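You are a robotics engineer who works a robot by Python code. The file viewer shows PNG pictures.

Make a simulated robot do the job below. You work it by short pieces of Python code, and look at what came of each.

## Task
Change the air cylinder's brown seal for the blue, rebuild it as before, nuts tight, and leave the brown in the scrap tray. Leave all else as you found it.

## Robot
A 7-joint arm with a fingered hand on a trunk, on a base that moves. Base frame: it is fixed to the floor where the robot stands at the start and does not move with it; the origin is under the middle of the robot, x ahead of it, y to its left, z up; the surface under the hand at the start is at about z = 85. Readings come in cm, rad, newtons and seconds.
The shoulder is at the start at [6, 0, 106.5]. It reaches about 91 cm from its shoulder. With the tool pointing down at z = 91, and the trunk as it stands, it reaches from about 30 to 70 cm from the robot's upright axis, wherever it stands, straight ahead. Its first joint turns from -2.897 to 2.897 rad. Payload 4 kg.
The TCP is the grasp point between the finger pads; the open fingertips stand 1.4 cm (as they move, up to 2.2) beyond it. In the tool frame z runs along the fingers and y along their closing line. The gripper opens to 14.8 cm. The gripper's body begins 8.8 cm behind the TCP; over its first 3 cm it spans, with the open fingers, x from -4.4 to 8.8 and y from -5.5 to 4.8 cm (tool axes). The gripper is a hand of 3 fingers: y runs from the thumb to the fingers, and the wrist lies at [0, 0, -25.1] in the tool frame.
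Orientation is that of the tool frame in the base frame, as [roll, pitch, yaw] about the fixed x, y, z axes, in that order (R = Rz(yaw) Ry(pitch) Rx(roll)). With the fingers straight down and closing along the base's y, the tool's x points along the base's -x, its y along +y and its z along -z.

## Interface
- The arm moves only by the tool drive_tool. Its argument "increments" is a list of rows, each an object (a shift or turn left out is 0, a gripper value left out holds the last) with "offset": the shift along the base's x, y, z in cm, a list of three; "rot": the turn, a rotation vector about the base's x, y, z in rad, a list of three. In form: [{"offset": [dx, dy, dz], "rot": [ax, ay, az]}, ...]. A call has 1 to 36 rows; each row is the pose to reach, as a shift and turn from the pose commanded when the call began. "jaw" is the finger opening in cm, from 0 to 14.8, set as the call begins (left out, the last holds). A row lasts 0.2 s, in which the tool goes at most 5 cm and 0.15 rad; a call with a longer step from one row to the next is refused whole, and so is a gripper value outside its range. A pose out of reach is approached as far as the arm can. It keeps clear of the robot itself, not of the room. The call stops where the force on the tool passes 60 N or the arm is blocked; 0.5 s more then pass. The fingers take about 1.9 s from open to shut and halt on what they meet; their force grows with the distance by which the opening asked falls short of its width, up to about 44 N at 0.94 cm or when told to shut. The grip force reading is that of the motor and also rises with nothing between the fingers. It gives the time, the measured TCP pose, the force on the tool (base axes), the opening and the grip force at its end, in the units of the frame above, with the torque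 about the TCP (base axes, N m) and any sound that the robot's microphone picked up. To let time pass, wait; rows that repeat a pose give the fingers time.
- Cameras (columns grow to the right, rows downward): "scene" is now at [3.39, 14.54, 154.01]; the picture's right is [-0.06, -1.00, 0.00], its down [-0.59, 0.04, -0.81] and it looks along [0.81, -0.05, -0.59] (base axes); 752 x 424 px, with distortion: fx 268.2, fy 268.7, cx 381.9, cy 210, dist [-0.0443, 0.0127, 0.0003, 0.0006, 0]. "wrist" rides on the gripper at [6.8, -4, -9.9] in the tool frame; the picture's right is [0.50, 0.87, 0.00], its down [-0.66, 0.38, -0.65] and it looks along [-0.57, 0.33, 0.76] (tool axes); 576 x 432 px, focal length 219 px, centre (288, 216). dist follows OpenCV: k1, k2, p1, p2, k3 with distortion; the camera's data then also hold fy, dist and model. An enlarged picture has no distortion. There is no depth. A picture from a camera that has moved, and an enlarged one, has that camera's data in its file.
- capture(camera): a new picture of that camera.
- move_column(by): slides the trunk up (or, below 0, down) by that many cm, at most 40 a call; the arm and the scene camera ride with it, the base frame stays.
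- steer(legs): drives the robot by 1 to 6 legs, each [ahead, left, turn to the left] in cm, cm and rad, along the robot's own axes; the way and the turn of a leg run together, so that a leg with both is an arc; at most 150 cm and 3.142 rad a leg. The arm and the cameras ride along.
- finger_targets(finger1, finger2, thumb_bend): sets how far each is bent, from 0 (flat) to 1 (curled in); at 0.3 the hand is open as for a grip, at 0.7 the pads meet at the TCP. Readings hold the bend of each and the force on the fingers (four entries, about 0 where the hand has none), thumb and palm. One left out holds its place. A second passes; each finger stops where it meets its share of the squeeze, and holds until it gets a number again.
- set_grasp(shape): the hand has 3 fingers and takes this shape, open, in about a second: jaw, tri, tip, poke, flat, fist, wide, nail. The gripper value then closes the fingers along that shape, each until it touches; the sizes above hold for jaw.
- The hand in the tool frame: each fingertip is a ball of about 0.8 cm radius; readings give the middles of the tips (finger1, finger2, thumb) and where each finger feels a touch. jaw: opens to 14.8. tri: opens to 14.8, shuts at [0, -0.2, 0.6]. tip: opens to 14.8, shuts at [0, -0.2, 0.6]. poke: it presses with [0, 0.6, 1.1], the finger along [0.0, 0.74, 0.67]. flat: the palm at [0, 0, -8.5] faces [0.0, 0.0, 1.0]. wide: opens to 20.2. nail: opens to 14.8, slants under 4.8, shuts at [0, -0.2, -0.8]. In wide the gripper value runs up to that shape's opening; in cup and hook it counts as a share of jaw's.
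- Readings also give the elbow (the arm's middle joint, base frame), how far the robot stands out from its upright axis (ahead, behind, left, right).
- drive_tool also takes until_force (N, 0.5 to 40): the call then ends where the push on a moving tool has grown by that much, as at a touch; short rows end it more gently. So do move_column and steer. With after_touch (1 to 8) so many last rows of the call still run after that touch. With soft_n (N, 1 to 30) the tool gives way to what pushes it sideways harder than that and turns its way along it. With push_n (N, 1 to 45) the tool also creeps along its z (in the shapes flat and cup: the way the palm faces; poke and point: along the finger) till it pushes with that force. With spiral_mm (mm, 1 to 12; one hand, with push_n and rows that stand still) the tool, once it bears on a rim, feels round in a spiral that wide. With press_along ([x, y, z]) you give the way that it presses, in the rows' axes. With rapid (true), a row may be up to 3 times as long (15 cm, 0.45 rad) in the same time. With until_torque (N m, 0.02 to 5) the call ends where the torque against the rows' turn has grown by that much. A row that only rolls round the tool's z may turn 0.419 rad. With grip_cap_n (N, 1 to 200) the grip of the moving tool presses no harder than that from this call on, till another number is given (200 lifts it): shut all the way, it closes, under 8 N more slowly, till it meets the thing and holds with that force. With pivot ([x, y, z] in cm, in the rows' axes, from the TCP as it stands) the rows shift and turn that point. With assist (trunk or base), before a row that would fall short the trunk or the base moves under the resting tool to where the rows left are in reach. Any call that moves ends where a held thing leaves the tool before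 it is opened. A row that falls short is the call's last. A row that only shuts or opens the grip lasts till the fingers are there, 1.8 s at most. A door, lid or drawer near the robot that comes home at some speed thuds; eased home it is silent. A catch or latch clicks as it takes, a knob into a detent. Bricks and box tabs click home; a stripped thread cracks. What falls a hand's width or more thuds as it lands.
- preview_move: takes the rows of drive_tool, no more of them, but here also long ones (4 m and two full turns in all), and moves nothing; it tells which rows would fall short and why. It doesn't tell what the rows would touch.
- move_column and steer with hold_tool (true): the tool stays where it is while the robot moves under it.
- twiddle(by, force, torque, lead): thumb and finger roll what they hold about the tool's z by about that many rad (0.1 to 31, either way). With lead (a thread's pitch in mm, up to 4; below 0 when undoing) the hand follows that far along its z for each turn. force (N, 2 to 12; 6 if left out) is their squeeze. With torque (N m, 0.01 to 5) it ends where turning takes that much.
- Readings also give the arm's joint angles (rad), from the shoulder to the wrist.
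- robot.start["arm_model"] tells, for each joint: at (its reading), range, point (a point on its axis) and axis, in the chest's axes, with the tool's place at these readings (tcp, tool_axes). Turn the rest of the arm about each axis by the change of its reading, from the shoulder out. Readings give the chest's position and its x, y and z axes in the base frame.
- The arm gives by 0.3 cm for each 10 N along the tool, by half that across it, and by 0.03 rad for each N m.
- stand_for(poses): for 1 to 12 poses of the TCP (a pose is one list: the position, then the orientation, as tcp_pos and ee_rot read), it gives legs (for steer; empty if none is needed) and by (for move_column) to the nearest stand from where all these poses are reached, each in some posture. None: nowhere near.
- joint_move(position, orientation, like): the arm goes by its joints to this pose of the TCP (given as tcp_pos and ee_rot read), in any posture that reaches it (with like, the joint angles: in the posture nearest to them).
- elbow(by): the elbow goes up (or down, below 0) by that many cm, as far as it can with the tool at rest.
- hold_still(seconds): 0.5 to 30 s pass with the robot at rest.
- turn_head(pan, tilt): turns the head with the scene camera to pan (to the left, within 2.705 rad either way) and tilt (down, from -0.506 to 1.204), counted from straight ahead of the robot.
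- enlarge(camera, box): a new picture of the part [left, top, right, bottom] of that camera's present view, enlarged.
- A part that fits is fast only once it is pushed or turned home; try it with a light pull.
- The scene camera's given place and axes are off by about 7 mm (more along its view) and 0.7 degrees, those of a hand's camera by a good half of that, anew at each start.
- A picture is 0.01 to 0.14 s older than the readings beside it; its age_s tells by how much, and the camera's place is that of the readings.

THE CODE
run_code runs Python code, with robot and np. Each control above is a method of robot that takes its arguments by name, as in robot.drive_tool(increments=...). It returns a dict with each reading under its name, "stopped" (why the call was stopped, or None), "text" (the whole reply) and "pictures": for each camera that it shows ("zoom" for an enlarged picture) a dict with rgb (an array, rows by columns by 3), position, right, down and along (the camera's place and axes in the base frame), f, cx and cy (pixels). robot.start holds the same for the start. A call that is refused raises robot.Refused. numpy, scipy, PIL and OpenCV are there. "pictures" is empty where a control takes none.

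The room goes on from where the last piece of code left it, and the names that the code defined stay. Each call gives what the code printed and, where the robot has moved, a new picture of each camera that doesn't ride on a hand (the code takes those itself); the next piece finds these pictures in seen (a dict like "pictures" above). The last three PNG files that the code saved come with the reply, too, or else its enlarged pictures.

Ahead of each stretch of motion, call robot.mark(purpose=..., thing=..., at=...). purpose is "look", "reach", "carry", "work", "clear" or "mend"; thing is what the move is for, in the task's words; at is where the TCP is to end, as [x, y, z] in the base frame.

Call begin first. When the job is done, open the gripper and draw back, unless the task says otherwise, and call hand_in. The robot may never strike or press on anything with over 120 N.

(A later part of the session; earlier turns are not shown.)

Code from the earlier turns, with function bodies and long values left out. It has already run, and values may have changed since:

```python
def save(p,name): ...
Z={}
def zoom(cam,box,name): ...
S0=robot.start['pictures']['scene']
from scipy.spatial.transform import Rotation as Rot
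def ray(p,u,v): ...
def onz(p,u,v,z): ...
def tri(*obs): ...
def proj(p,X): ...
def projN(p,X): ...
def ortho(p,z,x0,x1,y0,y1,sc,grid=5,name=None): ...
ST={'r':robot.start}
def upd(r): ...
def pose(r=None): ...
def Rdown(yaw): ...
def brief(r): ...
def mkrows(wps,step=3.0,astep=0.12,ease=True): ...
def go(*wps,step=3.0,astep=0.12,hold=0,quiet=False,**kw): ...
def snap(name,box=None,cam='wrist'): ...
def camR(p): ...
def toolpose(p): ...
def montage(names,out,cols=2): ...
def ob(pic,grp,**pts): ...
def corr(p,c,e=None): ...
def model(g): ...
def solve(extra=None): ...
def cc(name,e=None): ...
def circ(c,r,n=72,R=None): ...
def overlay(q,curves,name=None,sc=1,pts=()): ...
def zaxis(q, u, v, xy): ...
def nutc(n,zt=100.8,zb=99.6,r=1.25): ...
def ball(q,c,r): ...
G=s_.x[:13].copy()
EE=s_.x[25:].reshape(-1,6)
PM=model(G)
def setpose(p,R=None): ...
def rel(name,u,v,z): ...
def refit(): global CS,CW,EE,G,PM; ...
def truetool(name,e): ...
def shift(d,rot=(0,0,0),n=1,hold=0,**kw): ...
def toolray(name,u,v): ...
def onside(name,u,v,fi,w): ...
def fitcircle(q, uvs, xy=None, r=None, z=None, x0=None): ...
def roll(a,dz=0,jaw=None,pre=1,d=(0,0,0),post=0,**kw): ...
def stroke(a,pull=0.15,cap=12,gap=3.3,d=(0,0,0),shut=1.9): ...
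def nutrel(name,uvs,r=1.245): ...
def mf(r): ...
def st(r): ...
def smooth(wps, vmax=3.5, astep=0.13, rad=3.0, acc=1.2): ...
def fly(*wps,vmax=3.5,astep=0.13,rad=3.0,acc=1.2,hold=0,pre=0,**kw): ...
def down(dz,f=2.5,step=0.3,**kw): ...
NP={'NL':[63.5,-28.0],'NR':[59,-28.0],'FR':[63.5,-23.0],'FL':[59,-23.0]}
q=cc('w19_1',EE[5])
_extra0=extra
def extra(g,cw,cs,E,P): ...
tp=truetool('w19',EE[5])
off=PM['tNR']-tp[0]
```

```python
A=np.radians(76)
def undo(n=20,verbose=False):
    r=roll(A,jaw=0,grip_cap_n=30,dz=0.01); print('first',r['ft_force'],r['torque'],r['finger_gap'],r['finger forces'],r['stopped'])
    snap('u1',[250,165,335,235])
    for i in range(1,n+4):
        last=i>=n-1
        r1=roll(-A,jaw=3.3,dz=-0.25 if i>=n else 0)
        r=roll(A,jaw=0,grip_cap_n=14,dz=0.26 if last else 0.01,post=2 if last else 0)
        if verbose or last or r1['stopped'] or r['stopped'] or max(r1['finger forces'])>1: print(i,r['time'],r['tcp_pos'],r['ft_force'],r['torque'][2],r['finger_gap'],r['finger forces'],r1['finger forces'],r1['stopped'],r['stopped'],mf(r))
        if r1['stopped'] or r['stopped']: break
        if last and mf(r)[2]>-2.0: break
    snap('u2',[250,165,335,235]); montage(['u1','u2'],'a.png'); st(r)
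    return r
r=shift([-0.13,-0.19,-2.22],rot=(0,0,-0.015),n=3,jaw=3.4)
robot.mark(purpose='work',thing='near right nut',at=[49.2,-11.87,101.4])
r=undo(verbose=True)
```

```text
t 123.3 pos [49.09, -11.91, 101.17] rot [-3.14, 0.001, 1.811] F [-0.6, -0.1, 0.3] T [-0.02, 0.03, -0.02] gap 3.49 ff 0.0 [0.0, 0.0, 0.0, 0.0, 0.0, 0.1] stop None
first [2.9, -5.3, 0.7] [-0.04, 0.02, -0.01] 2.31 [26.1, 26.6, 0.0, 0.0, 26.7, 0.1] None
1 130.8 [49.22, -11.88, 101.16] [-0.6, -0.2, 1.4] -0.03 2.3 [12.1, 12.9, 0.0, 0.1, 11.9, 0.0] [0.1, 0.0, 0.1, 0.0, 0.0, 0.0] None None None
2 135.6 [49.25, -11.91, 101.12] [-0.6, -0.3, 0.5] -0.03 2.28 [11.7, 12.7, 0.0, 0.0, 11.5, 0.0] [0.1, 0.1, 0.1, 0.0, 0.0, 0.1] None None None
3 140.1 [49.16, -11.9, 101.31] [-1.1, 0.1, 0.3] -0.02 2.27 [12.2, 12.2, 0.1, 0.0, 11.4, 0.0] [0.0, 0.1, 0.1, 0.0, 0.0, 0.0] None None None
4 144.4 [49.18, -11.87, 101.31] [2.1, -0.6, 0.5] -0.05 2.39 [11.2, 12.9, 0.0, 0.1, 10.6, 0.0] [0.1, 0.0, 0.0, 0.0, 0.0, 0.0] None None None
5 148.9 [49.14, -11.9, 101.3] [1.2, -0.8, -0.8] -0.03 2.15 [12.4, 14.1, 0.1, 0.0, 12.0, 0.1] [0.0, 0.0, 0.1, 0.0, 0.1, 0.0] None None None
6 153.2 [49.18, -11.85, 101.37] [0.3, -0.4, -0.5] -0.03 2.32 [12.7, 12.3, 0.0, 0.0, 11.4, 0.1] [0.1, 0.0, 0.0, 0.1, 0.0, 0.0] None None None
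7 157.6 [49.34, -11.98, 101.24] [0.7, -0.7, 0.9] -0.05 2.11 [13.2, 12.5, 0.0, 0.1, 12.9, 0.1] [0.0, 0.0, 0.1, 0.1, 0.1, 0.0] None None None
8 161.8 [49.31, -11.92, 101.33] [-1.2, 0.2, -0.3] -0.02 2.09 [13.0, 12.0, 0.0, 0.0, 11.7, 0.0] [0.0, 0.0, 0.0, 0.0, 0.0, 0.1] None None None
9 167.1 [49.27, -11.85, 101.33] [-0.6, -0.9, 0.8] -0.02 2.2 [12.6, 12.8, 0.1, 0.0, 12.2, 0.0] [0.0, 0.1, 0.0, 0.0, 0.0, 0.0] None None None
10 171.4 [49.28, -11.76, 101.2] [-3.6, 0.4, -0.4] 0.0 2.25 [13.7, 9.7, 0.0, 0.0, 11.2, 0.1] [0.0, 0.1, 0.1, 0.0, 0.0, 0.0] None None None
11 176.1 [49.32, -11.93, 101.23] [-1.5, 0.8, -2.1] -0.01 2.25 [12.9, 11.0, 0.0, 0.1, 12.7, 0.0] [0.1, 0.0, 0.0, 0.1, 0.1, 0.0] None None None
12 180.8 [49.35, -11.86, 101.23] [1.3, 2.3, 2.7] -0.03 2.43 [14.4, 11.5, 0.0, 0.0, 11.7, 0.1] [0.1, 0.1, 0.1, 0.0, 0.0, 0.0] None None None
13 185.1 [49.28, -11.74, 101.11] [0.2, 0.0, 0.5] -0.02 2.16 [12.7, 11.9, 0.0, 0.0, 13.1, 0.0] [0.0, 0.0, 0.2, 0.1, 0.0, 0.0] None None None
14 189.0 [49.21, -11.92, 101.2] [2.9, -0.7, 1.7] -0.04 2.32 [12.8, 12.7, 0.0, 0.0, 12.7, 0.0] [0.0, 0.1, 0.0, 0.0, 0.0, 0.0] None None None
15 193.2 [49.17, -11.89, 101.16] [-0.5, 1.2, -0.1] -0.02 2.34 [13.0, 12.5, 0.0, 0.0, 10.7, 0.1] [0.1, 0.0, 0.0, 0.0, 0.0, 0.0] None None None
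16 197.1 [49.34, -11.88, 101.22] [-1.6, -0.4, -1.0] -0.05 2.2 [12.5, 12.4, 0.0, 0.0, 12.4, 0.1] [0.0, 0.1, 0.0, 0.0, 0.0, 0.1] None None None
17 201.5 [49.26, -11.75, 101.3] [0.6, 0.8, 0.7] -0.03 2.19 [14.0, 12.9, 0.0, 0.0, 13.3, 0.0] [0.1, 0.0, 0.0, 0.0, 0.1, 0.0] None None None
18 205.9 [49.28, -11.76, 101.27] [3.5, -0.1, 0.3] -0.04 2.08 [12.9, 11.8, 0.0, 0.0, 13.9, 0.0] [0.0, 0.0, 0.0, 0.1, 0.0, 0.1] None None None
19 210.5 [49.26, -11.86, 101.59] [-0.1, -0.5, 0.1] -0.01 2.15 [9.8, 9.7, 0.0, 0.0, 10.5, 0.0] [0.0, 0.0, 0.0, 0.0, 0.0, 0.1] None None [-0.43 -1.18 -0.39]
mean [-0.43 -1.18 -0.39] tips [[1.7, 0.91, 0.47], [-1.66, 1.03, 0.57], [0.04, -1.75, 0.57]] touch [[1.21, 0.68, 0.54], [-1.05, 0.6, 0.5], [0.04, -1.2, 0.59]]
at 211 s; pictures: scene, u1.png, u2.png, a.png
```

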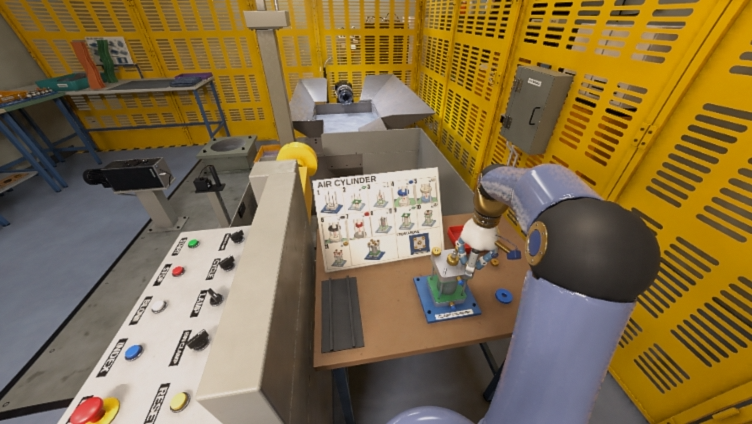

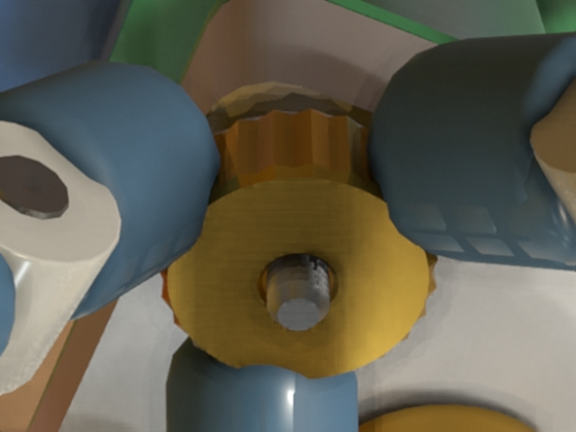

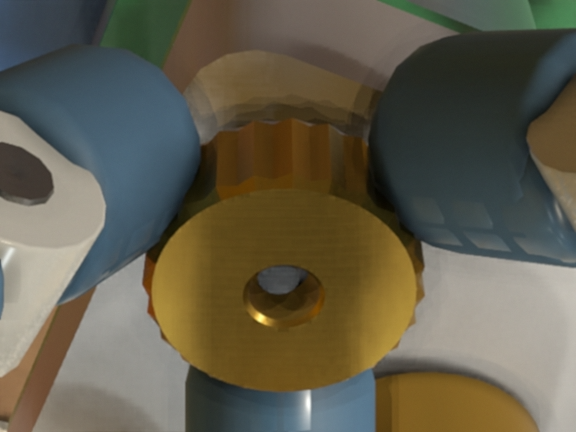

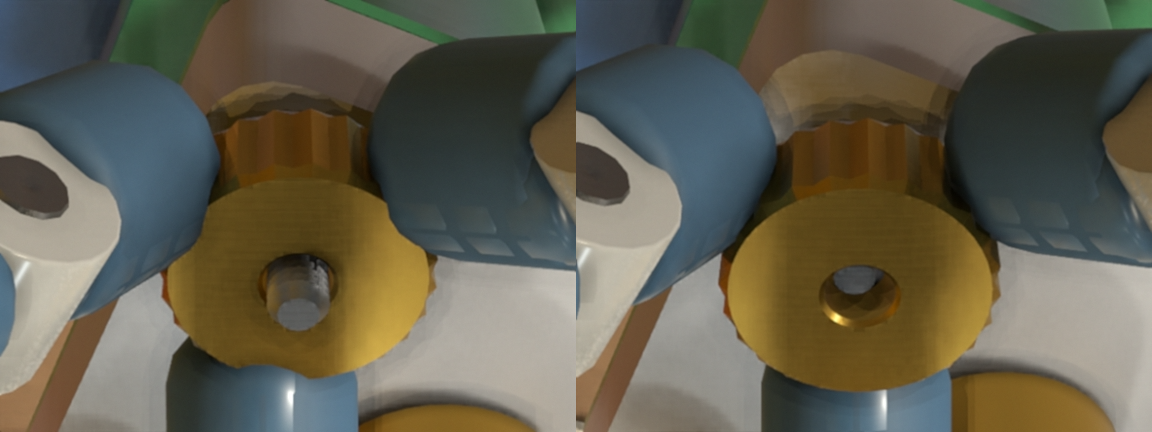

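```python
def held(r,g=2.0): return r['finger_gap']>g and sorted(r['finger forces'])[-2]>3
def park_nut(n,yaw):
    x,y=NP[n][:2]
    robot.mark(purpose='carry',thing='nut',at=[x,y,86.5])
    m=mf(ST['r']); d=np.clip(m[:2]*0.025,-0.08,0.08)
    r=shift([d[0],d[1],2.0],n=5,grip_cap_n=16); snap('u3',[250,165,335,235])
    if not held(r): print('NOT HELD'); return False
    p,_=pose()
    r=fly([p[0],p[1],107.5],([x,y,107.0],Rdown(yaw)),([x,y,87.3],Rdown(yaw)),rad=5)
    if not held(r): print('NOT HELD'); return False
    r=down(1.4,step=0.25); NP[n]=list(toolpose(snap('u4'))[0][:2]/2+np.array(r['tcp_pos'][:2])/2)+[yaw]
    robot.mark(purpose='clear',thing='nut',at=[x,y,90])
    r=shift([0,0,0.1],jaw=3.8,hold=1)
    return True
ok=park_nut('NR',-30)
if ok:
    t=PM['tFR']; robot.mark(purpose='reach',thing='far right nut',at=[t[0],t[1],101.2])
    r=fly(([NP['NR'][0],NP['NR'][1],107],Rdown(-70)),([t[0],t[1],107],Rdown(-106.3)),([t[0],t[1],103.3],Rdown(-106.3)),rad=5)
    snap('w20'); snap('w20_n',[250,150,330,215])
```

```text
t 212.0 pos [49.37, -11.81, 103.56] rot [-3.141, 0.004, 3.138] F [0.6, -0.2, -0.2] T [0.03, 0.0, 0.01] gap 2.15 ff 16.2 [14.5, 15.0, 0.1, 0.0, 14.6, 0.0] stop None
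t 215.5 pos [59.01, -28.05, 87.33] rot [-3.139, -0.004, 2.618] F [-0.6, 0.4, -0.5] T [0.02, 0.01, 0.0] gap 2.11 ff 11.3 [11.5, 11.9, 0.0, 0.0, 9.7, 0.0] stop None
t 217.1 pos [58.84, -27.98, 86.64] rot [-3.141, -0.001, 2.616] F [-0.2, 0.6, -0.1] T [-0.03, -0.03, 0.0] gap 2.08 ff 14.1 [12.7, 14.1, 0.0, 0.0, 10.6, 0.1] stop stopped in row 6: the force on the tool changed by as much as was asked; the commanded pose now lies on the row's line, as far along as the tool got
t 218.0 pos [58.76, -28.05, 86.67] rot [-3.14, -0.003, 2.617] F [0.0, 0.4, -0.3] T [-0.01, 0.0, 0.02] gap 2.83 ff 0.1 [0.0, 0.3, 0.0, 0.0, 0.0, 0.0] stop None
t 222.1 pos [56.09, -11.26, 103.29] rot [3.139, 0.003, 1.292] F [-0.6, 1.1, 0.2] T [-0.02, 0.03, -0.04] gap 3.82 ff 0.0 [0.0, 0.1, 0.1, 0.0, 0.1, 0.0] stop None
at 222 s; pictures: scene, u4.png, w20.png, w20_n.png
```

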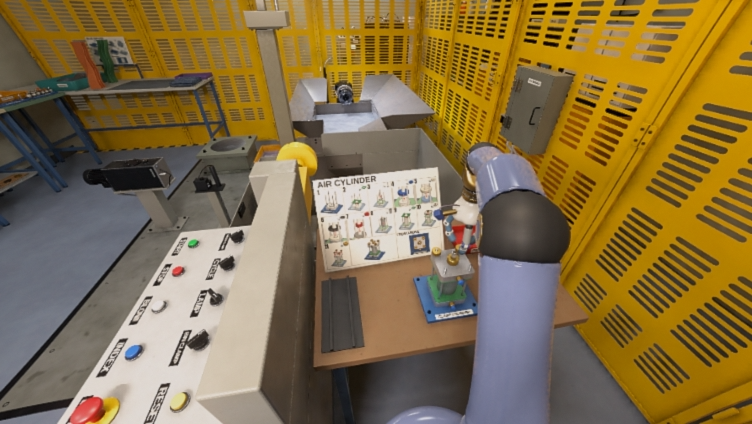

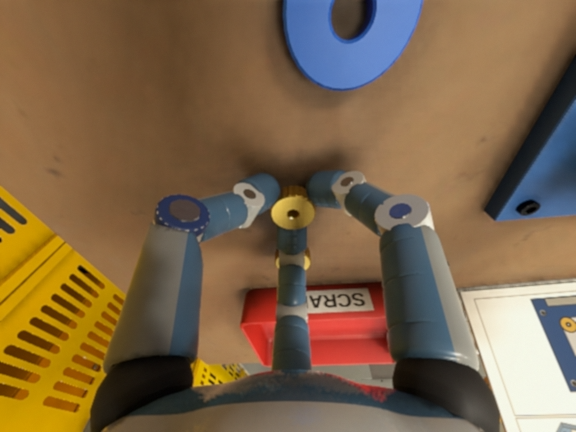

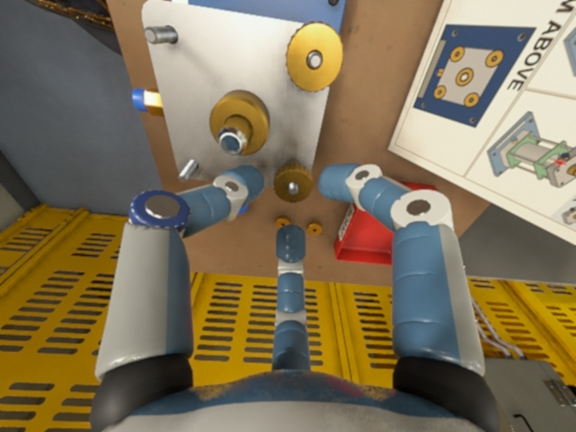

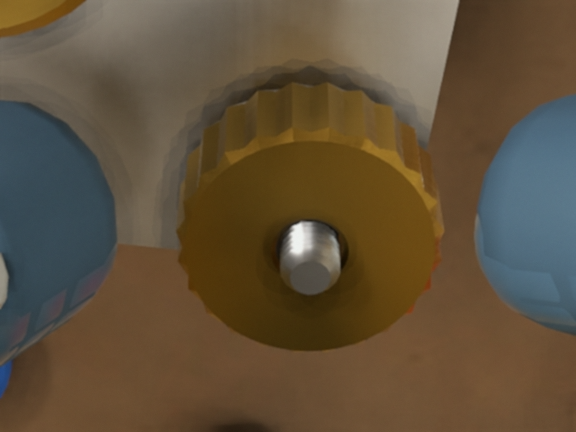

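```python
snap('w20_1',[120,5,200,65]); snap('w20_2',[150,140,230,200]); snap('w20_3',[275,25,355,85]); snap('w20_p',[185,85,285,160])
montage(['w20_1','w20_2','w20_3','w20_p'],'a.png')
print(rel('w20_n',311,277,101.46))
```

```text
(array([ 56.07 , -11.144, 101.46 ]), array([ 0.149,  0.242, -1.814]))
at 222 s; pictures: w20_3.png, w20_p.png, a.png
```

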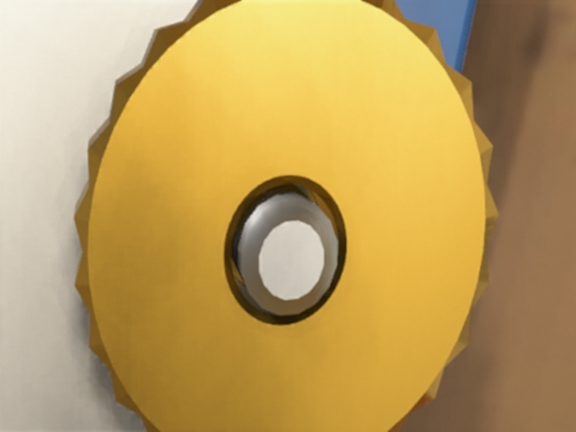

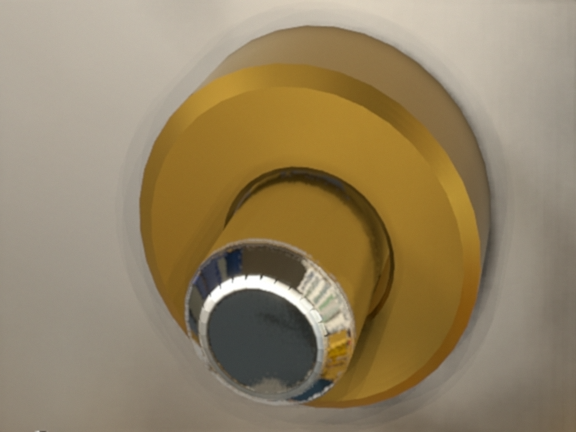

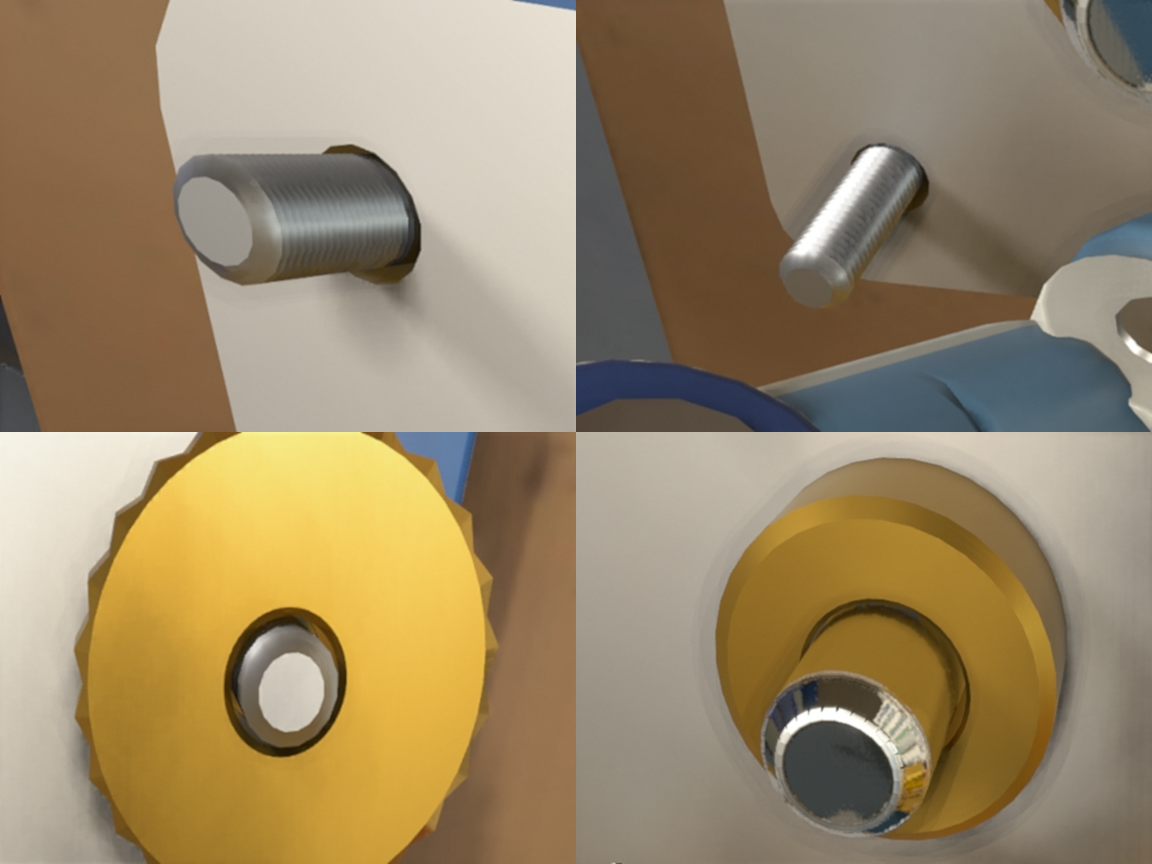

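```python
ob('w20_1',6,tNL=(215,221)); ob('w20_2',6,tNR=(234,287)); ob('w20_3',6,tFL=(291,260)); ob('w20_n',6,tFR=(311,277))
refit(); tp=truetool('w20',EE[6]); off=PM['tFR']-tp[0]; print(tp[0],'offset',off)
q=cc('w20_p',EE[6]); print('piston top',zaxis(q,262,339,G[:2]))
print('bush top',fitcircle(q,[(280,86),(152,215),(465,270),(400,140),(200,115),(420,370),(180,315)],xy=G[:2],x0=[1.3,101]))
print('bush bottom',fitcircle(q,[(310,26),(400,58),(470,135),(490,200),(240,45)],xy=G[:2],z=99.45,x0=[1.3]))
print('rod shoulder',fitcircle(q,[(255,239),(186,310),(355,335),(320,265),(210,255)],xy=G[:2],x0=[.6,102.7]))
print('bush hole',fitcircle(q,[(295,167),(393,255),(360,195),(240,195),(380,305)],xy=G[:2],x0=[.7,101]))
r=shift([off[0],off[1],101.17-tp[0][2]],n=3,jaw=3.4)
robot.mark(purpose='work',thing='far right nut',at=[56.15,-11.1,101.4])
r=undo()
```

```text
46.737702125572724
202
[ 52.248  -8.033   0.112   3.499 101.475   5.822   6.791  86.464  -8.328  -6.932   5.494  86.233   0.028]
[-0.056 -0.202 -0.152  0.    -0.011  0.002]
[[ 0.07  -0.066  0.043 -0.    -0.    -0.002]
 [-0.021  0.039  0.067  0.001 -0.001  0.001]
 [-0.101 -0.008 -0.064 -0.    -0.001  0.001]
 [ 0.014  0.099  0.042 -0.    -0.    -0.001]
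 [-0.081 -0.088 -0.127 -0.001  0.002  0.001]
 [ 0.086  0.001 -0.004  0.001 -0.     0.   ]
 [ 0.038  0.026  0.036 -0.     0.     0.001]]
{'tNL': array([ 48.379,  -4.949, 101.475]), 'tNR': array([ 49.164, -11.902, 101.475]), 'tFL': array([ 55.332,  -4.163, 101.475]), 'tFR': array([ 56.117, -11.116, 101.475])}
[ 55.964 -11.361 103.312] offset [ 0.153  0.244 -1.837]
piston top (np.float64(103.19527979228869), np.float64(0.015466240850454513))
bush top ((array([52.248, -8.033]), np.float64(1.4379904083214405), np.float64(101.2629542636199)), array([ 0.002, -0.03 ,  0.049, -0.029, -0.018,  0.041, -0.016]))
bush bottom ((array([52.248, -8.033]), np.float64(1.5491554381028367), 99.45), array([-0.005, -0.057, -0.012,  0.048,  0.026]))
rod shoulder ((array([52.248, -8.033]), np.float64(0.7006996947208883), np.float64(102.89154586026572)), array([ 0.006, -0.001, -0.002, -0.005,  0.002]))
bush hole ((array([52.248, -8.033]), np.float64(0.7825363572749371), np.float64(101.2353624870488)), array([-0.008,  0.03 , -0.002, -0.034,  0.013]))
t 223.2 pos [56.3, -10.86, 101.24] rot [3.139, 0.003, 1.292] F [-1.0, 0.7, -0.5] T [0.01, 0.0, -0.03] gap 3.41 ff 0.0 [0.0, 0.1, 0.1, 0.1, 0.1, 0.0] stop None
first [-6.7, 0.4, 0.7] [-0.02, 0.07, 0.0] 2.01 [25.3, 26.3, 0.1, 0.1, 30.7, 0.0] None
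19 316.0 [56.42, -10.75, 101.41] [-2.1, 2.1, -4.6] -0.03 2.38 [12.7, 10.1, 0.0, 0.1, 11.2, 0.0] [0.0, 0.1, 0.0, 0.0, 0.1, 0.0] None None [-2.06  2.35 -3.47]
20 320.7 [56.18, -10.71, 101.43] [-5.0, 3.7, -4.1] -0.04 2.48 [12.9, 10.1, 0.0, 0.0, 12.4, 0.0] [0.0, 0.0, 0.0, 0.0, 0.0, 0.0] None None [-4.72  3.95 -4.08]
21 325.7 [56.23, -10.73, 101.47] [-4.6, 2.1, -6.5] -0.04 2.38 [12.2, 9.8, 0.0, 0.0, 13.1, 0.0] [0.1, 0.0, 0.1, 0.0, 0.0, 0.1] None None [-5.25  1.89 -6.65]
22 330.8 [56.08, -10.75, 101.57] [-6.4, 3.0, -2.4] -0.03 2.26 [13.1, 10.5, 0.0, 0.0, 14.1, 0.0] [0.1, 0.0, 0.0, 0.0, 0.0, 0.0] None None [-5.69  2.87 -2.75]
23 336.0 [56.21, -10.92, 101.82] [-3.4, 4.0, -1.6] -0.03 2.3 [13.7, 11.7, 0.0, 0.1, 13.1, 0.0] [0.0, 0.1, 0.0, 0.1, 0.1, 0.0] None None [-3.16  3.33 -1.3 ]
mean [-3.16  3.33 -1.3 ] tips [[1.38, 0.85, 0.63], [-1.46, 1.0, 0.52], [-0.02, -2.06, 0.51]] touch [[0.98, 0.46, 0.6], [-1.1, 0.53, 0.53], [-0.1, -1.54, 0.52]]
at 336 s; pictures: scene, u1.png, u2.png, a.png
```

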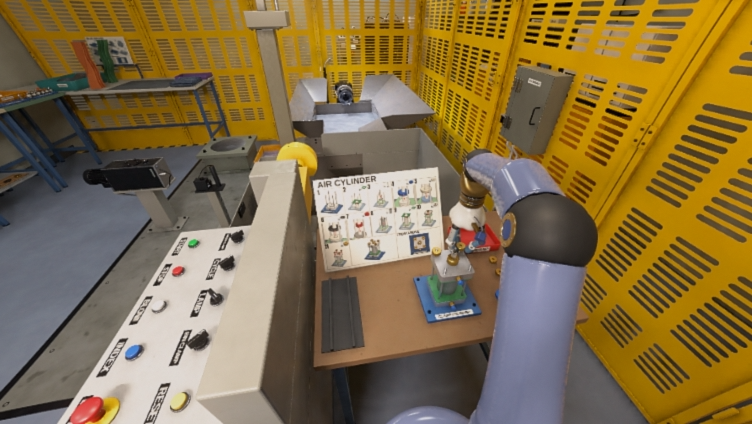

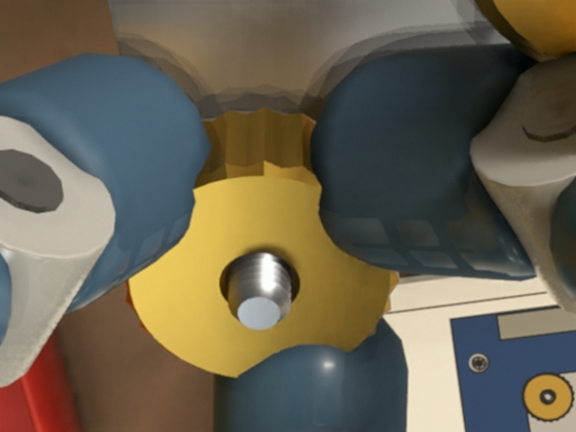

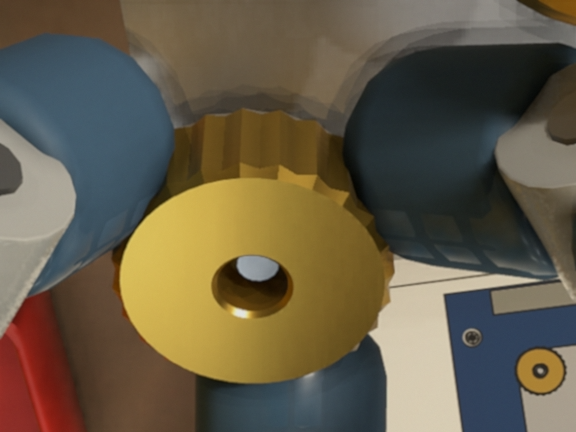

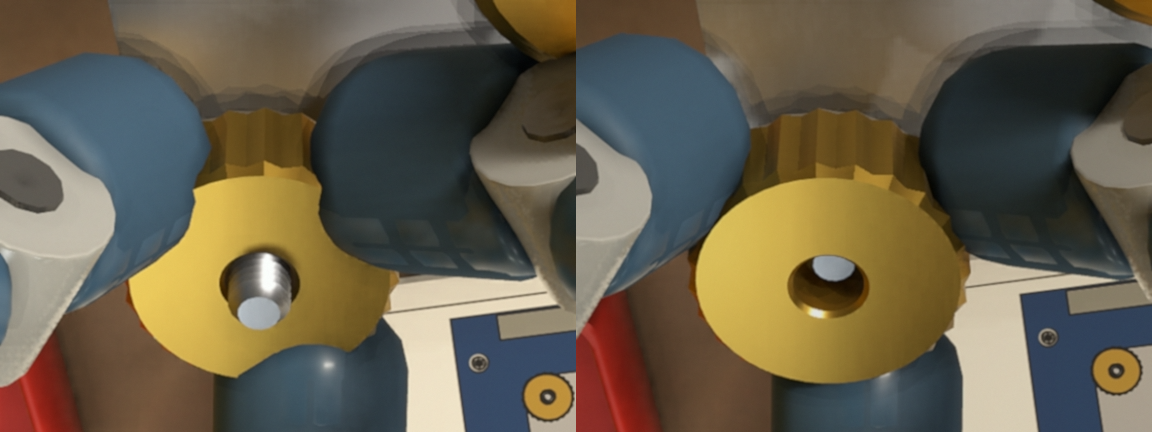

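```python
LOG=[]
_drive=robot.drive_tool
CM={'p':None,'R':None}
def drive(rows,**kw):
    r=_drive(increments=rows,**kw); upd(r)
    p,R=pose(r)
    if CM['p'] is None: CM['p'],CM['R']=p,R
    else:
        o=np.array(rows[-1].get('offset',[0,0,0]),float); w=np.array(rows[-1].get('rot',[0,0,0]),float)
        if r['stopped']:
            # commanded pose lies on the rows' line as far as the tool got
            t=np.clip((p-CM['p'])@o/(o@o),0,1) if o@o>1e-6 else 1
            tw=np.clip((R*CM['R'].inv()).as_rotvec()@w/(w@w),0,1) if w@w>1e-4 else 1
            o=o*t; w=w*tw
        CM['p']=CM['p']+o; CM['R']=Rot.from_rotvec(w)*CM['R']
        e=p-CM['p']; ew=(R*CM['R'].inv()).as_rotvec(); LOG.append((r['time'],e,ew,np.array(r['ft_force'])))
        if np.linalg.norm(e)>0.8 or np.linalg.norm(ew)>0.05: print('  !! off the command by',e,ew); CM['p'],CM['R']=p,R
    return r
def recal(k=5):
    e=np.mean([l[1] for l in LOG[-k:]],0); ew=np.mean([l[2] for l in LOG[-k:]],0); CM['p']=CM['p']+e; CM['R']=Rot.from_rotvec(ew)*CM['R']
    for i in range(len(LOG)): LOG[i]=(LOG[i][0],LOG[i][1]-e,LOG[i][2]-ew,LOG[i][3])
    print('recal',e,ew)
def cpose(): return CM['p'].copy(),CM['R']
def smooth(wps,vmax=3.5,astep=0.13,rad=3.0,acc=1.2):
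    p0,R0=cpose(); P=[p0];Rs=[R0]
    for w in wps:
        if isinstance(w,tuple): p,R=w
        else: p,R=w,None
        P.append(np.array(p,float)); Rs.append(R if R is not None else Rs[-1])
    Q=[np.r_[p-p0,(R*R0.inv()).as_rotvec()*vmax/astep] for p,R in zip(P,Rs)]
    D=[Q[0]]
    for i in range(1,len(Q)-1):
        a,b,c=Q[i-1],Q[i],Q[i+1]; la=np.linalg.norm(b-a)+1e-9;lc=np.linalg.norm(c-b)+1e-9; rr=min(rad,la/2,lc/2)
        s=b+(a-b)/la*rr; e=b+(c-b)/lc*rr
        for t in np.linspace(0,1,9): D.append((1-t)**2*s+2*t*(1-t)*b+t*t*e)
    D.append(Q[-1]); D=np.array(D); S=np.r_[0,np.cumsum(np.linalg.norm(np.diff(D,axis=0),axis=1))]; L=S[-1]
    n=1
    while True:
        v=np.array([min(vmax,acc*(k+0.7),acc*(n-k-0.3)) for k in range(n)])
        if v.sum()>=L: break
        n+=1
    s=np.cumsum(v)*L/v.sum(); X=np.stack([np.interp(s,S,D[:,j]) for j in range(6)],1)
    return [{'offset':[float(x) for x in q[:3]],'rot':[float(x) for x in q[3:]*astep/vmax]} for q in X]
Z0={'offset':[0,0,0],'rot':[0,0,0]}
def brief(r):
    print('t',r['time'],'pos',r['tcp_pos'],'cmd',np.round(CM['p'],2),'rot',r['ee_rot'],'F',r['ft_force'],mf(r),'gap',r['finger_gap'],r.get('finger forces'),'stop',(r['stopped'] or '')[:70])
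def fly(*wps,vmax=3.5,astep=0.13,rad=3.0,acc=1.2,hold=0,pre=0,**kw):
    rows=[Z0]*pre+smooth(wps,vmax,astep,rad,acc); rows+=[rows[-1]]*hold
    r=drive(rows,**kw); brief(r); return r
def shift(d,rot=(0,0,0),n=1,hold=0,pre=0,**kw):
    d=np.array(d,float);rot=np.array(rot,float)
    rows=[Z0]*pre+[{'offset':[float(x) for x in d*(k+1)/n],'rot':[float(x) for x in rot*(k+1)/n]} for k in range(n)]; rows+=[rows[-1]]*hold
    r=drive(rows,**kw); brief(r); return r
def roll(a,dz=0,jaw=None,pre=1,d=(0,0,0),post=0,**kw):
    n=int(np.ceil(abs(a)/0.41)); d=np.array(d,float)+[0,0,dz]
    rows=[Z0]*pre+[{'offset':[float(x) for x in d*(k+1)/n],'rot':[0,0,float(a*(k+1)/n)]} for k in range(n)]
    rows+=[rows[-1]]*post
    if jaw is not None: kw['jaw']=jaw
    return drive(rows,**kw)
def park_nut(n,yaw):
    x,y=NP[n][:2]
    robot.mark(purpose='carry',thing='nut',at=[x,y,86.5])
    m=mf(ST['r']); d=np.clip(m[:2]*0.028,-0.1,0.1)
    rows=[{'offset':[float(d[0]),float(d[1]),z]} for z in (0.15,0.5,0.9,1.4,2.0)]
    r=drive(rows,grip_cap_n=16); brief(r); snap('u3',[250,165,335,235])
    if not held(r): print('NOT HELD'); return False
    p,_=cpose()
    r=fly([p[0],p[1],107.5],([x,y,107.0],Rdown(yaw)),([x,y,87.3],Rdown(yaw)),rad=5)
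    if not held(r): print('NOT HELD'); return False
    r=down(1.4,step=0.25); NP[n]=list(toolpose(snap('u4'))[0][:2]/2+np.array(r['tcp_pos'][:2])/2)+[yaw]
    robot.mark(purpose='clear',thing='nut',at=[x,y,90])
    r=shift([0,0,0.1],jaw=3.8,hold=1)
    return True
ok=park_nut('FR',-15)
if ok:
    recal(4)
    t=PM['tFL']; robot.mark(purpose='reach',thing='far left nut',at=[t[0],t[1],101.2])
    r=fly(([NP['FR'][0],NP['FR'][1],107.5],Rdown(-15)),([t[0],t[1],107.5],Rdown(-16.3)),([t[0],t[1],103.3],Rdown(-16.3)),rad=5,hold=1)
    snap('w21'); snap('w21_n',[250,150,330,215])
```

```text
t 337.5 pos [56.54, -10.85, 103.64] cmd [ 56.54 -10.85 103.64] rot [3.142, 0.005, 2.615] F [-0.2, 0.2, -1.2] None gap 2.32 [13.0, 15.7, 0.1, 0.0, 15.6, 0.0] stop 
t 340.5 pos [63.1, -22.79, 87.42] cmd [ 63.5 -23.   87.3] rot [3.138, -0.005, 2.882] F [0.8, 0.0, -1.5] None gap 2.29 [10.9, 16.3, 0.0, 0.0, 16.8, 0.0] stop 
t 342.1 pos [63.26, -22.97, 86.6] cmd [ 63.5 -23.   86.6] rot [3.138, -0.003, 2.881] F [-0.4, -0.3, 1.5] None gap 2.3 [9.8, 18.8, 0.0, 0.0, 17.8, 0.1] stop stopped in row 6: the force on the tool changed by as much as was aske
t 343.1 pos [63.26, -22.92, 86.63] cmd [ 63.5 -23.   86.7] rot [3.138, -0.003, 2.881] F [0.1, -0.6, 0.0] None gap 3.33 [0.0, 0.2, 0.0, 0.0, 0.0, 0.1] stop 
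recal [-0.293  0.107  0.017] [0.004 0.003 0.002]
t 346.5 pos [55.28, -4.46, 103.16] cmd [ 55.33  -4.16 103.3 ] rot [-3.135, 0.002, 2.854] F [0.9, -0.2, 0.2] None gap 3.85 [0.0, 0.1, 0.1, 0.0, 0.0, 0.1] stop
at 346 s; pictures: scene, u4.png, w21.png, w21_n.png
```

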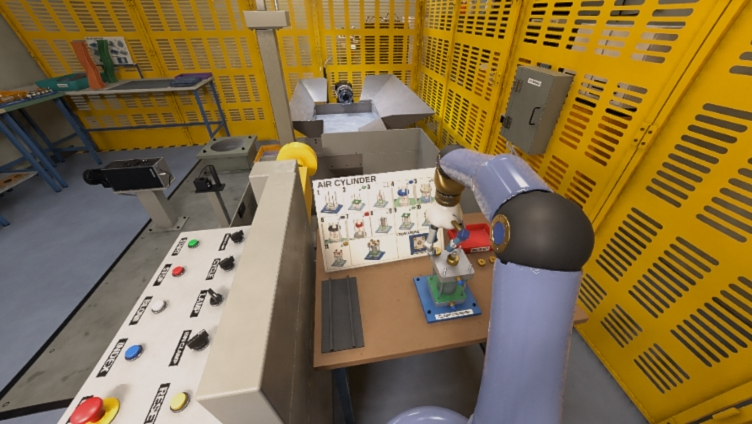

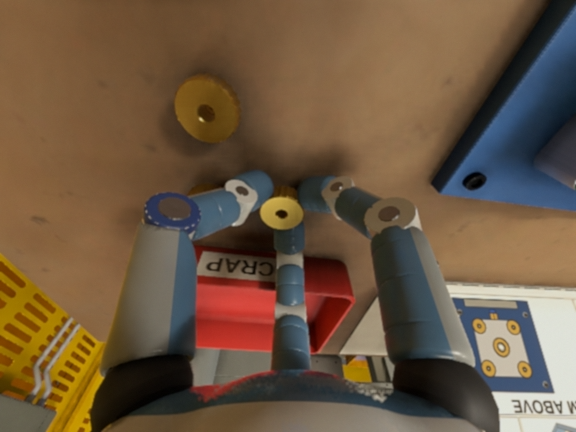

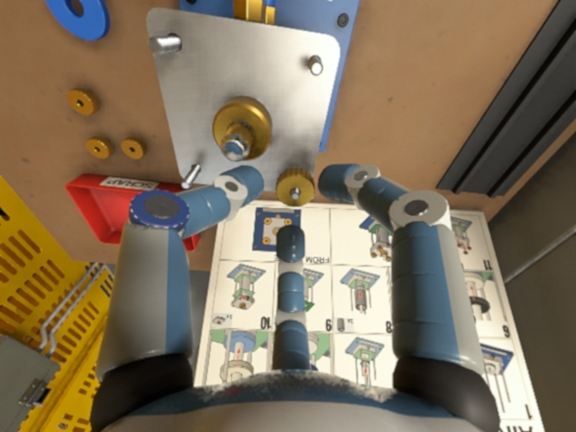

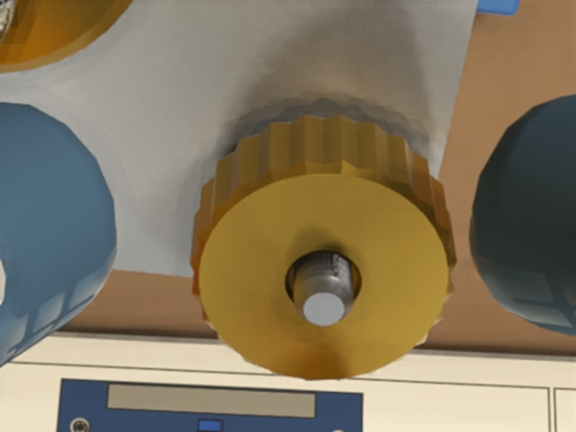

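```python
print(rel('w21_n',323,308,101.47),toolpose(Z['w21_n'])[0])
for l in LOG: print(l)
```

```text
(array([ 55.312,  -4.046, 101.47 ]), array([-0.03 ,  0.322, -1.675])) [ 55.342  -4.368 103.145]
(340.5, array([-0.107,  0.103,  0.103]), array([0.   , 0.001, 0.001]), array([ 0.8,  0. , -1.5]))
(342.1, array([ 0.053, -0.077, -0.017]), array([-0.   , -0.001, -0.   ]), array([-0.4, -0.3,  1.5]))
(343.1, array([ 0.053, -0.027, -0.087]), array([-0.   , -0.001, -0.   ]), array([ 0.1, -0.6,  0. ]))
(346.5, array([-0.052, -0.297, -0.14 ]), array([-0.007, -0.   , -0.003]), array([ 0.9, -0.2,  0.2]))
at 346 s; pictures: none, as the robot has not moved
```

```python
def centre(r):
    T=r.get('touch')
    if T is None or len(T)!=3 or any(t is None or len(t)!=3 for t in T): return np.zeros(3)
    T=np.array(T,float)[:,:2]; Am=2*(T[1:]-T[0]); b=(T[1:]**2).sum(1)-(T[0]**2).sum(); c=np.linalg.solve(Am,b)
    v=pose(r)[1].apply([c[0],c[1],0]); v[2]=0; return v
def undo(n=20,verbose=False):
    r=roll(A,jaw=0,grip_cap_n=30,dz=0.01); print('first',r['ft_force'],r['torque'],r['finger_gap'],r['finger forces'],r['stopped'],centre(r))
    snap('u1',[250,165,335,235])
    for i in range(1,n+6):
        last=i>=n-1
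        c=centre(r); d=np.clip(c*0.35,-0.06,0.06) if np.linalg.norm(c)>0.07 else np.zeros(3)
        r1=roll(-A,jaw=3.3,dz=-0.25 if i>=n else 0,d=d)
        r=roll(A,jaw=0,grip_cap_n=14,dz=0.26 if last else 0.01,post=2 if last else 0)
        if verbose or last or r1['stopped'] or r['stopped'] or max(r1['finger forces'])>1: print(i,r['tcp_pos'],np.round(CM['p'],2),r['ft_force'],r['torque'][2],np.round(centre(r)[:2],2),max(r1['finger forces']),r1['stopped'],r['stopped'],mf(r))
        if r1['stopped'] or r['stopped']: break
        if last and mf(r)[2]>-2.0: break
    snap('u2',[250,165,335,235]); montage(['u1','u2'],'a.png'); st(r)
    return r
r=shift([0,0.08,-2.1],n=3,jaw=3.4)
robot.mark(purpose='work',thing='far left nut',at=[55.33,-4.1,101.4])
r=undo(verbose=True)
print(np.mean([l[1] for l in LOG[-38:]],0),np.std([l[1] for l in LOG[-38:]],0),np.mean([l[2] for l in LOG[-38:]],0))
```

```text
t 347.6 pos [55.45, -4.11, 101.07] cmd [ 55.33  -4.08 101.2 ] rot [-3.135, 0.002, 2.854] F [-0.4, 0.3, -0.3] None gap 3.37 [0.0, 0.0, 0.1, 0.0, 0.1, 0.0] stop 
first [2.4, 0.6, 0.5] [-0.03, -0.08, -0.05] 2.04 [18.6, 20.3, 0.0, 0.0, 21.9, 0.0] None [-0.059 -0.152  0.   ]
1 [55.38, -4.05, 100.92] [ 55.31  -4.14 101.22] [2.1, -0.4, 0.0] -0.07 [-0.02  0.02] 0.1 None None None
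2 [55.35, -4.15, 101.06] [ 55.31  -4.14 101.23] [3.9, 1.3, 0.4] 0.02 [-0.08  0.09] 0.1 None None None
3 [55.35, -4.11, 101.21] [ 55.28  -4.1  101.24] [3.6, -1.3, -0.8] -0.01 [-0.06  0.12] 0.1 None None None
4 [55.34, -4.07, 101.27] [ 55.26  -4.06 101.25] [2.2, -0.3, -0.5] -0.01 [0.03 0.05] 0.1 None None None
5 [55.35, -4.13, 100.99] [ 55.26  -4.06 101.26] [0.2, 1.8, 1.4] -0.03 [-0.03 -0.08] 0.1 None None None
6 [55.44, -4.09, 101.14] [ 55.25  -4.09 101.27] [3.8, -0.7, -0.3] -0.02 [-0.06  0.04] 0.1 None None None
7 [55.21, -4.19, 101.16] [ 55.23  -4.08 101.28] [3.6, -3.1, 0.6] -0.01 [0.02 0.05] 0.1 None None None
8 [55.42, -4.21, 101.11] [ 55.23  -4.08 101.29] [3.3, -1.2, 0.3] -0.05 [-0.02  0.18] 0.0 None None None
9 [55.35, -4.27, 101.19] [ 55.22  -4.02 101.3 ] [1.5, -2.3, -0.8] -0.04 [0.03 0.02] 0.1 None None None
10 [55.35, -4.23, 101.08] [ 55.22  -4.02 101.31] [3.2, 0.3, 1.1] -0.05 [0.01 0.09] 0.1 None None None
11 [55.35, -3.97, 101.21] [ 55.23  -3.99 101.32] [-0.5, -1.1, 0.3] -0.03 [ 0.09 -0.06] 0.1 None None None
12 [55.35, -4.15, 101.16] [ 55.26  -4.01 101.33] [2.3, -1.9, -0.6] -0.05 [0.04 0.1 ] 0.1 None None None
13 [55.31, -4.22, 101.14] [ 55.27  -3.97 101.34] [0.0, -4.2, -0.9] -0.05 [-0.02 -0.02] 0.1 None None None
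14 [55.32, -4.07, 101.2] [ 55.27  -3.97 101.35] [-0.3, -0.9, 1.3] 0.0 [-0.09 -0.01] 0.1 None None None
15 [55.36, -4.01, 101.17] [ 55.24  -3.97 101.36] [0.9, 0.4, 0.1] -0.04 [ 0.11 -0.02] 0.1 None None None
16 [55.31, -4.16, 101.21] [ 55.28  -3.98 101.37] [-0.1, -0.8, -0.7] -0.01 [-0.04 -0.03] 0.1 None None None
17 [55.5, -4.05, 101.07] [ 55.28  -3.98 101.38] [-0.3, 1.4, 0.5] -0.04 [-0.04 -0.07] 0.1 None None None
18 [55.28, -4.03, 101.21] [ 55.26  -4.01 101.39] [2.2, 2.0, -2.1] -0.04 [ 0.11 -0.03] 0.1 None None None
19 [55.48, -3.99, 101.43] [ 55.3   -4.02 101.65] [-0.4, 1.2, -1.0] 0.01 [-0.03 -0.05] 0.1 None None [-0.64  1.71 -1.4 ]
mean [-0.64  1.71 -1.4 ] tips [[1.58, 1.0, 0.6], [-1.48, 0.84, 0.51], [-0.03, -1.85, 0.54]] touch [[1.14, 0.69, 0.55], [-1.08, 0.6, 0.41], [0.1, -1.29, 0.57]]
[ 0.107 -0.055 -0.148] [0.076 0.091 0.085] [-0.002 -0.001 -0.002]
at 434 s; pictures: scene, u1.png, u2.png, a.png
```

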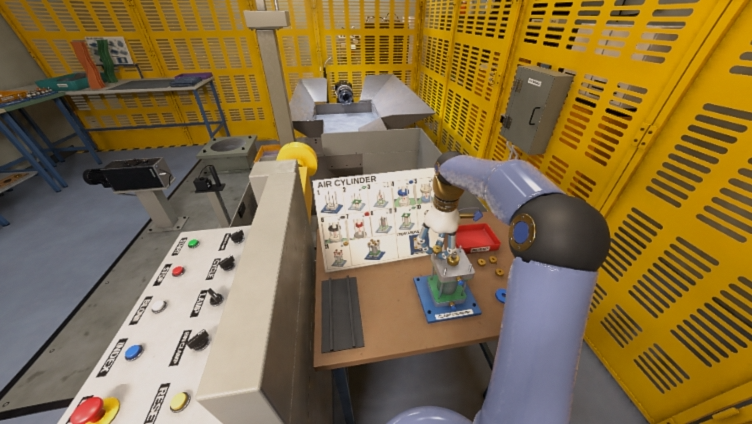

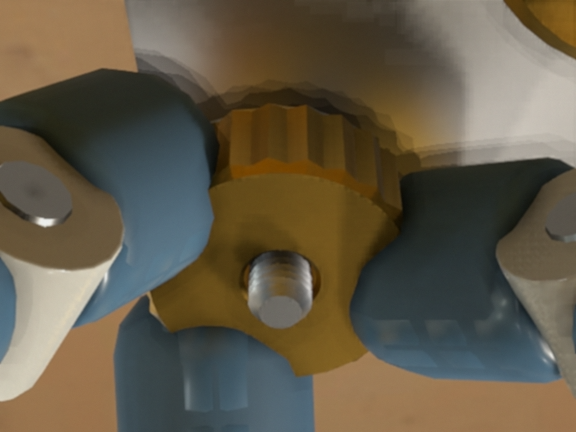

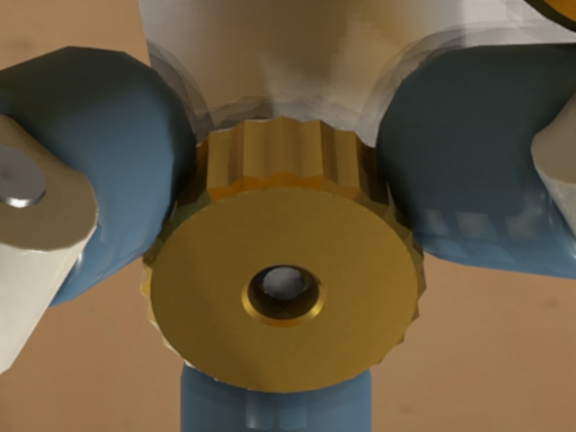

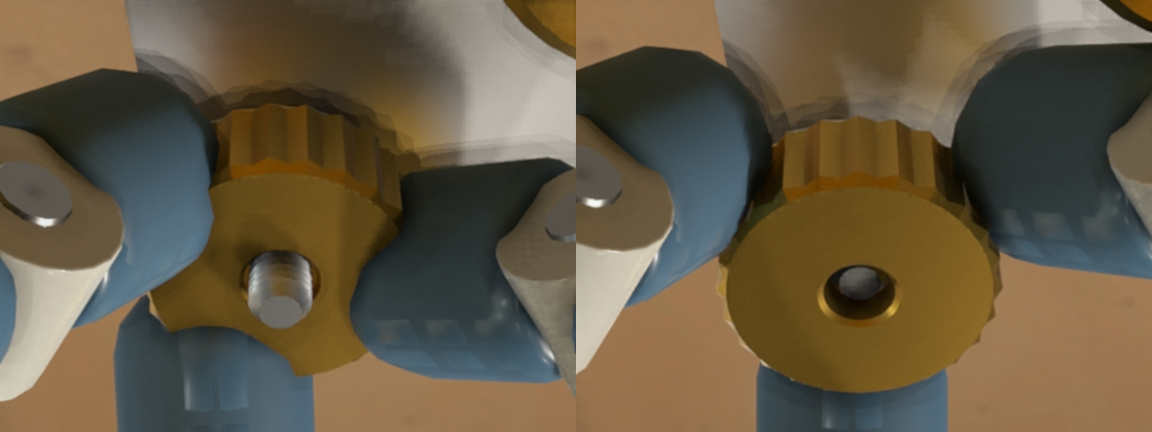

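```python
recal(38)
ok=park_nut('FL',0)
print(NP)
snap('s22',[420,235,480,310],'scene')
```

```text
recal [ 0.107 -0.055 -0.148] [-0.002 -0.001 -0.002]
t 434.9 pos [55.48, -4.1, 103.47] cmd [ 55.39  -4.02 103.5 ] rot [3.139, -0.002, -2.101] F [0.1, 0.0, -0.9] None gap 2.38 [16.2, 12.1, 0.0, 0.0, 15.2, 0.0] stop 
t 439.2 pos [59.06, -23.1, 87.31] cmd [ 59.  -23.   87.3] rot [-3.139, 0.0, -3.139] F [0.4, 0.0, -0.6] None gap 2.35 [16.0, 12.1, 0.1, 0.0, 15.8, 0.0] stop 
t 440.9 pos [59.13, -23.05, 86.52] cmd [ 59.   -23.    86.52] rot [-3.137, 0.0, -3.139] F [-0.3, 0.0, 0.3] None gap 2.3 [16.1, 10.8, 0.0, 0.1, 16.1, 0.0] stop stopped in row 6: the force on the tool changed by as much as was aske
t 441.8 pos [59.03, -23.03, 86.46] cmd [ 59.   -23.    86.62] rot [-3.139, 0.0, -3.139] F [0.3, -0.1, -0.1] None gap 3.4 [0.1, 0.0, 0.0, 0.1, 0.3, 0.1] stop 
{'NL': [63.6, -28.08, -15], 'NR': [np.float64(58.83473070155629), np.float64(-28.069288700818102), -30], 'FR': [np.float64(63.229461073378786), np.float64(-22.988016076479894), -15], 'FL': [np.float64(59.20406596019512), np.float64(-23.165945355694507), 0]}
at 442 s; pictures: scene, u3.png, u4.png, s22.png
```

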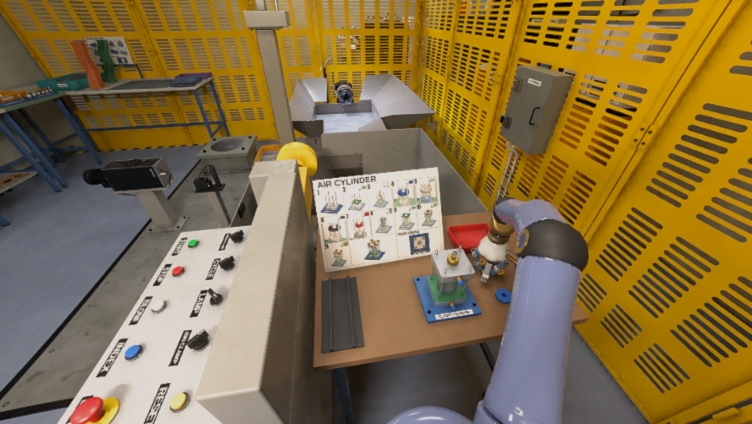

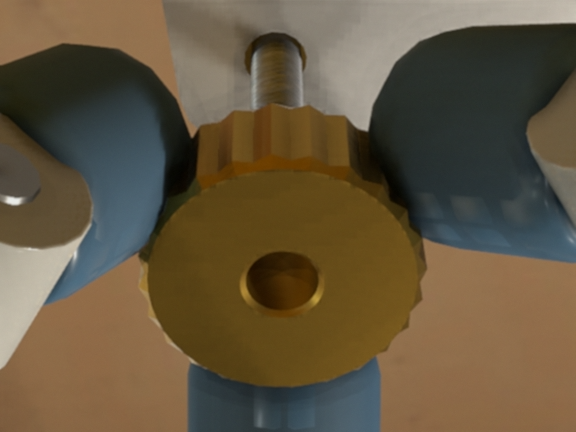

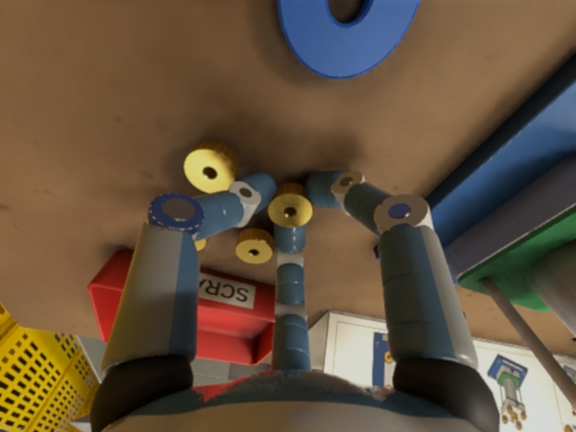

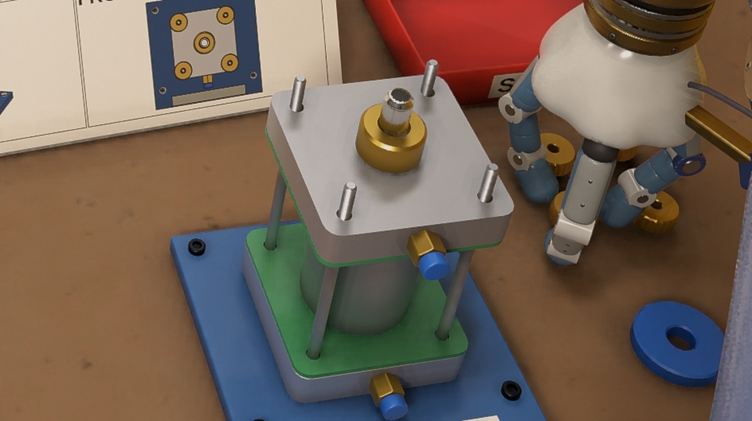

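```python
qs=cc('s_mat'); q0=cc('w0_mat',EE[0]); q1=cc('w1_mat',EE[1])
print('rail R near',tri((qs,382,357),(q0,320,90),(q1,403,76)))
print('rail L near',tri((qs,285,374),(q0,396,129),(q1,478,119)))
print('rail R far',tri((qs,356,47),(q0,132,365),(q1,133,374)))
print('rail L far',tri((qs,279,57),(q0,191,386),(q1,196,396)))
print('mat NR',tri((qs,429,358),(q0,279,66),(q1,354,49)),'mat FR',tri((qs,394,52),(q0,103,347),(q1,100,354)))
for z in (100,105,110,115): print(onz(cc(dict(S0,cam='scene')),281,275,z),onz(cc(dict(S0,cam='scene')),297,162,z))
C0=np.array([52.30,-7.95]); TH=6.45
robot.mark(purpose='reach',thing='cylinder head',at=[52.3,-7.95,101.1])
r=fly(([59,-23,107.5],Rdown(3)),([C0[0],C0[1],107.5],Rdown(TH)),([C0[0],C0[1],102.8],Rdown(TH)),rad=5,hold=1,jaw=4.2)
snap('w23'); snap('w23_n',[225,150,355,250])
```

```text
rail R near (array([37.226, 19.171, 86.135]), [0.02, 0.07, 0.06])
rail L near (array([36.555, 24.78 , 86.206]), [0.07, 0.12, 0.06])
rail R far (array([59.961, 21.727, 86.262]), [0.08, 0.02, 0.06])
rail L far (array([59.242, 27.277, 86.386]), [0.06, 0.02, 0.05])
mat NR (array([37.517, 16.488, 85.173]), [0.02, 0.04, 0.03]) mat FR (array([60.1  , 19.005, 85.417]), [0.04, 0.05, 0.05])
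[ 49.572  37.374 100.   ] [114.321  45.962 100.   ]
[ 45.296  35.253 105.   ] [104.08  43.05 105.  ]
[ 41.02   33.132 110.   ] [ 93.839  40.138 110.   ]
[ 36.745  31.011 115.   ] [ 83.598  37.226 115.   ]
t 445.3 pos [52.2, -7.79, 102.9] cmd [ 52.3   -7.95 102.8 ] rot [3.14, -0.001, -3.03] F [-0.1, -0.5, 0.2] None gap 4.24 [0.1, 0.0, 0.0, 0.0, 0.0, 0.1] stop
at 445 s; pictures: scene, w23.png, w23_n.png
```

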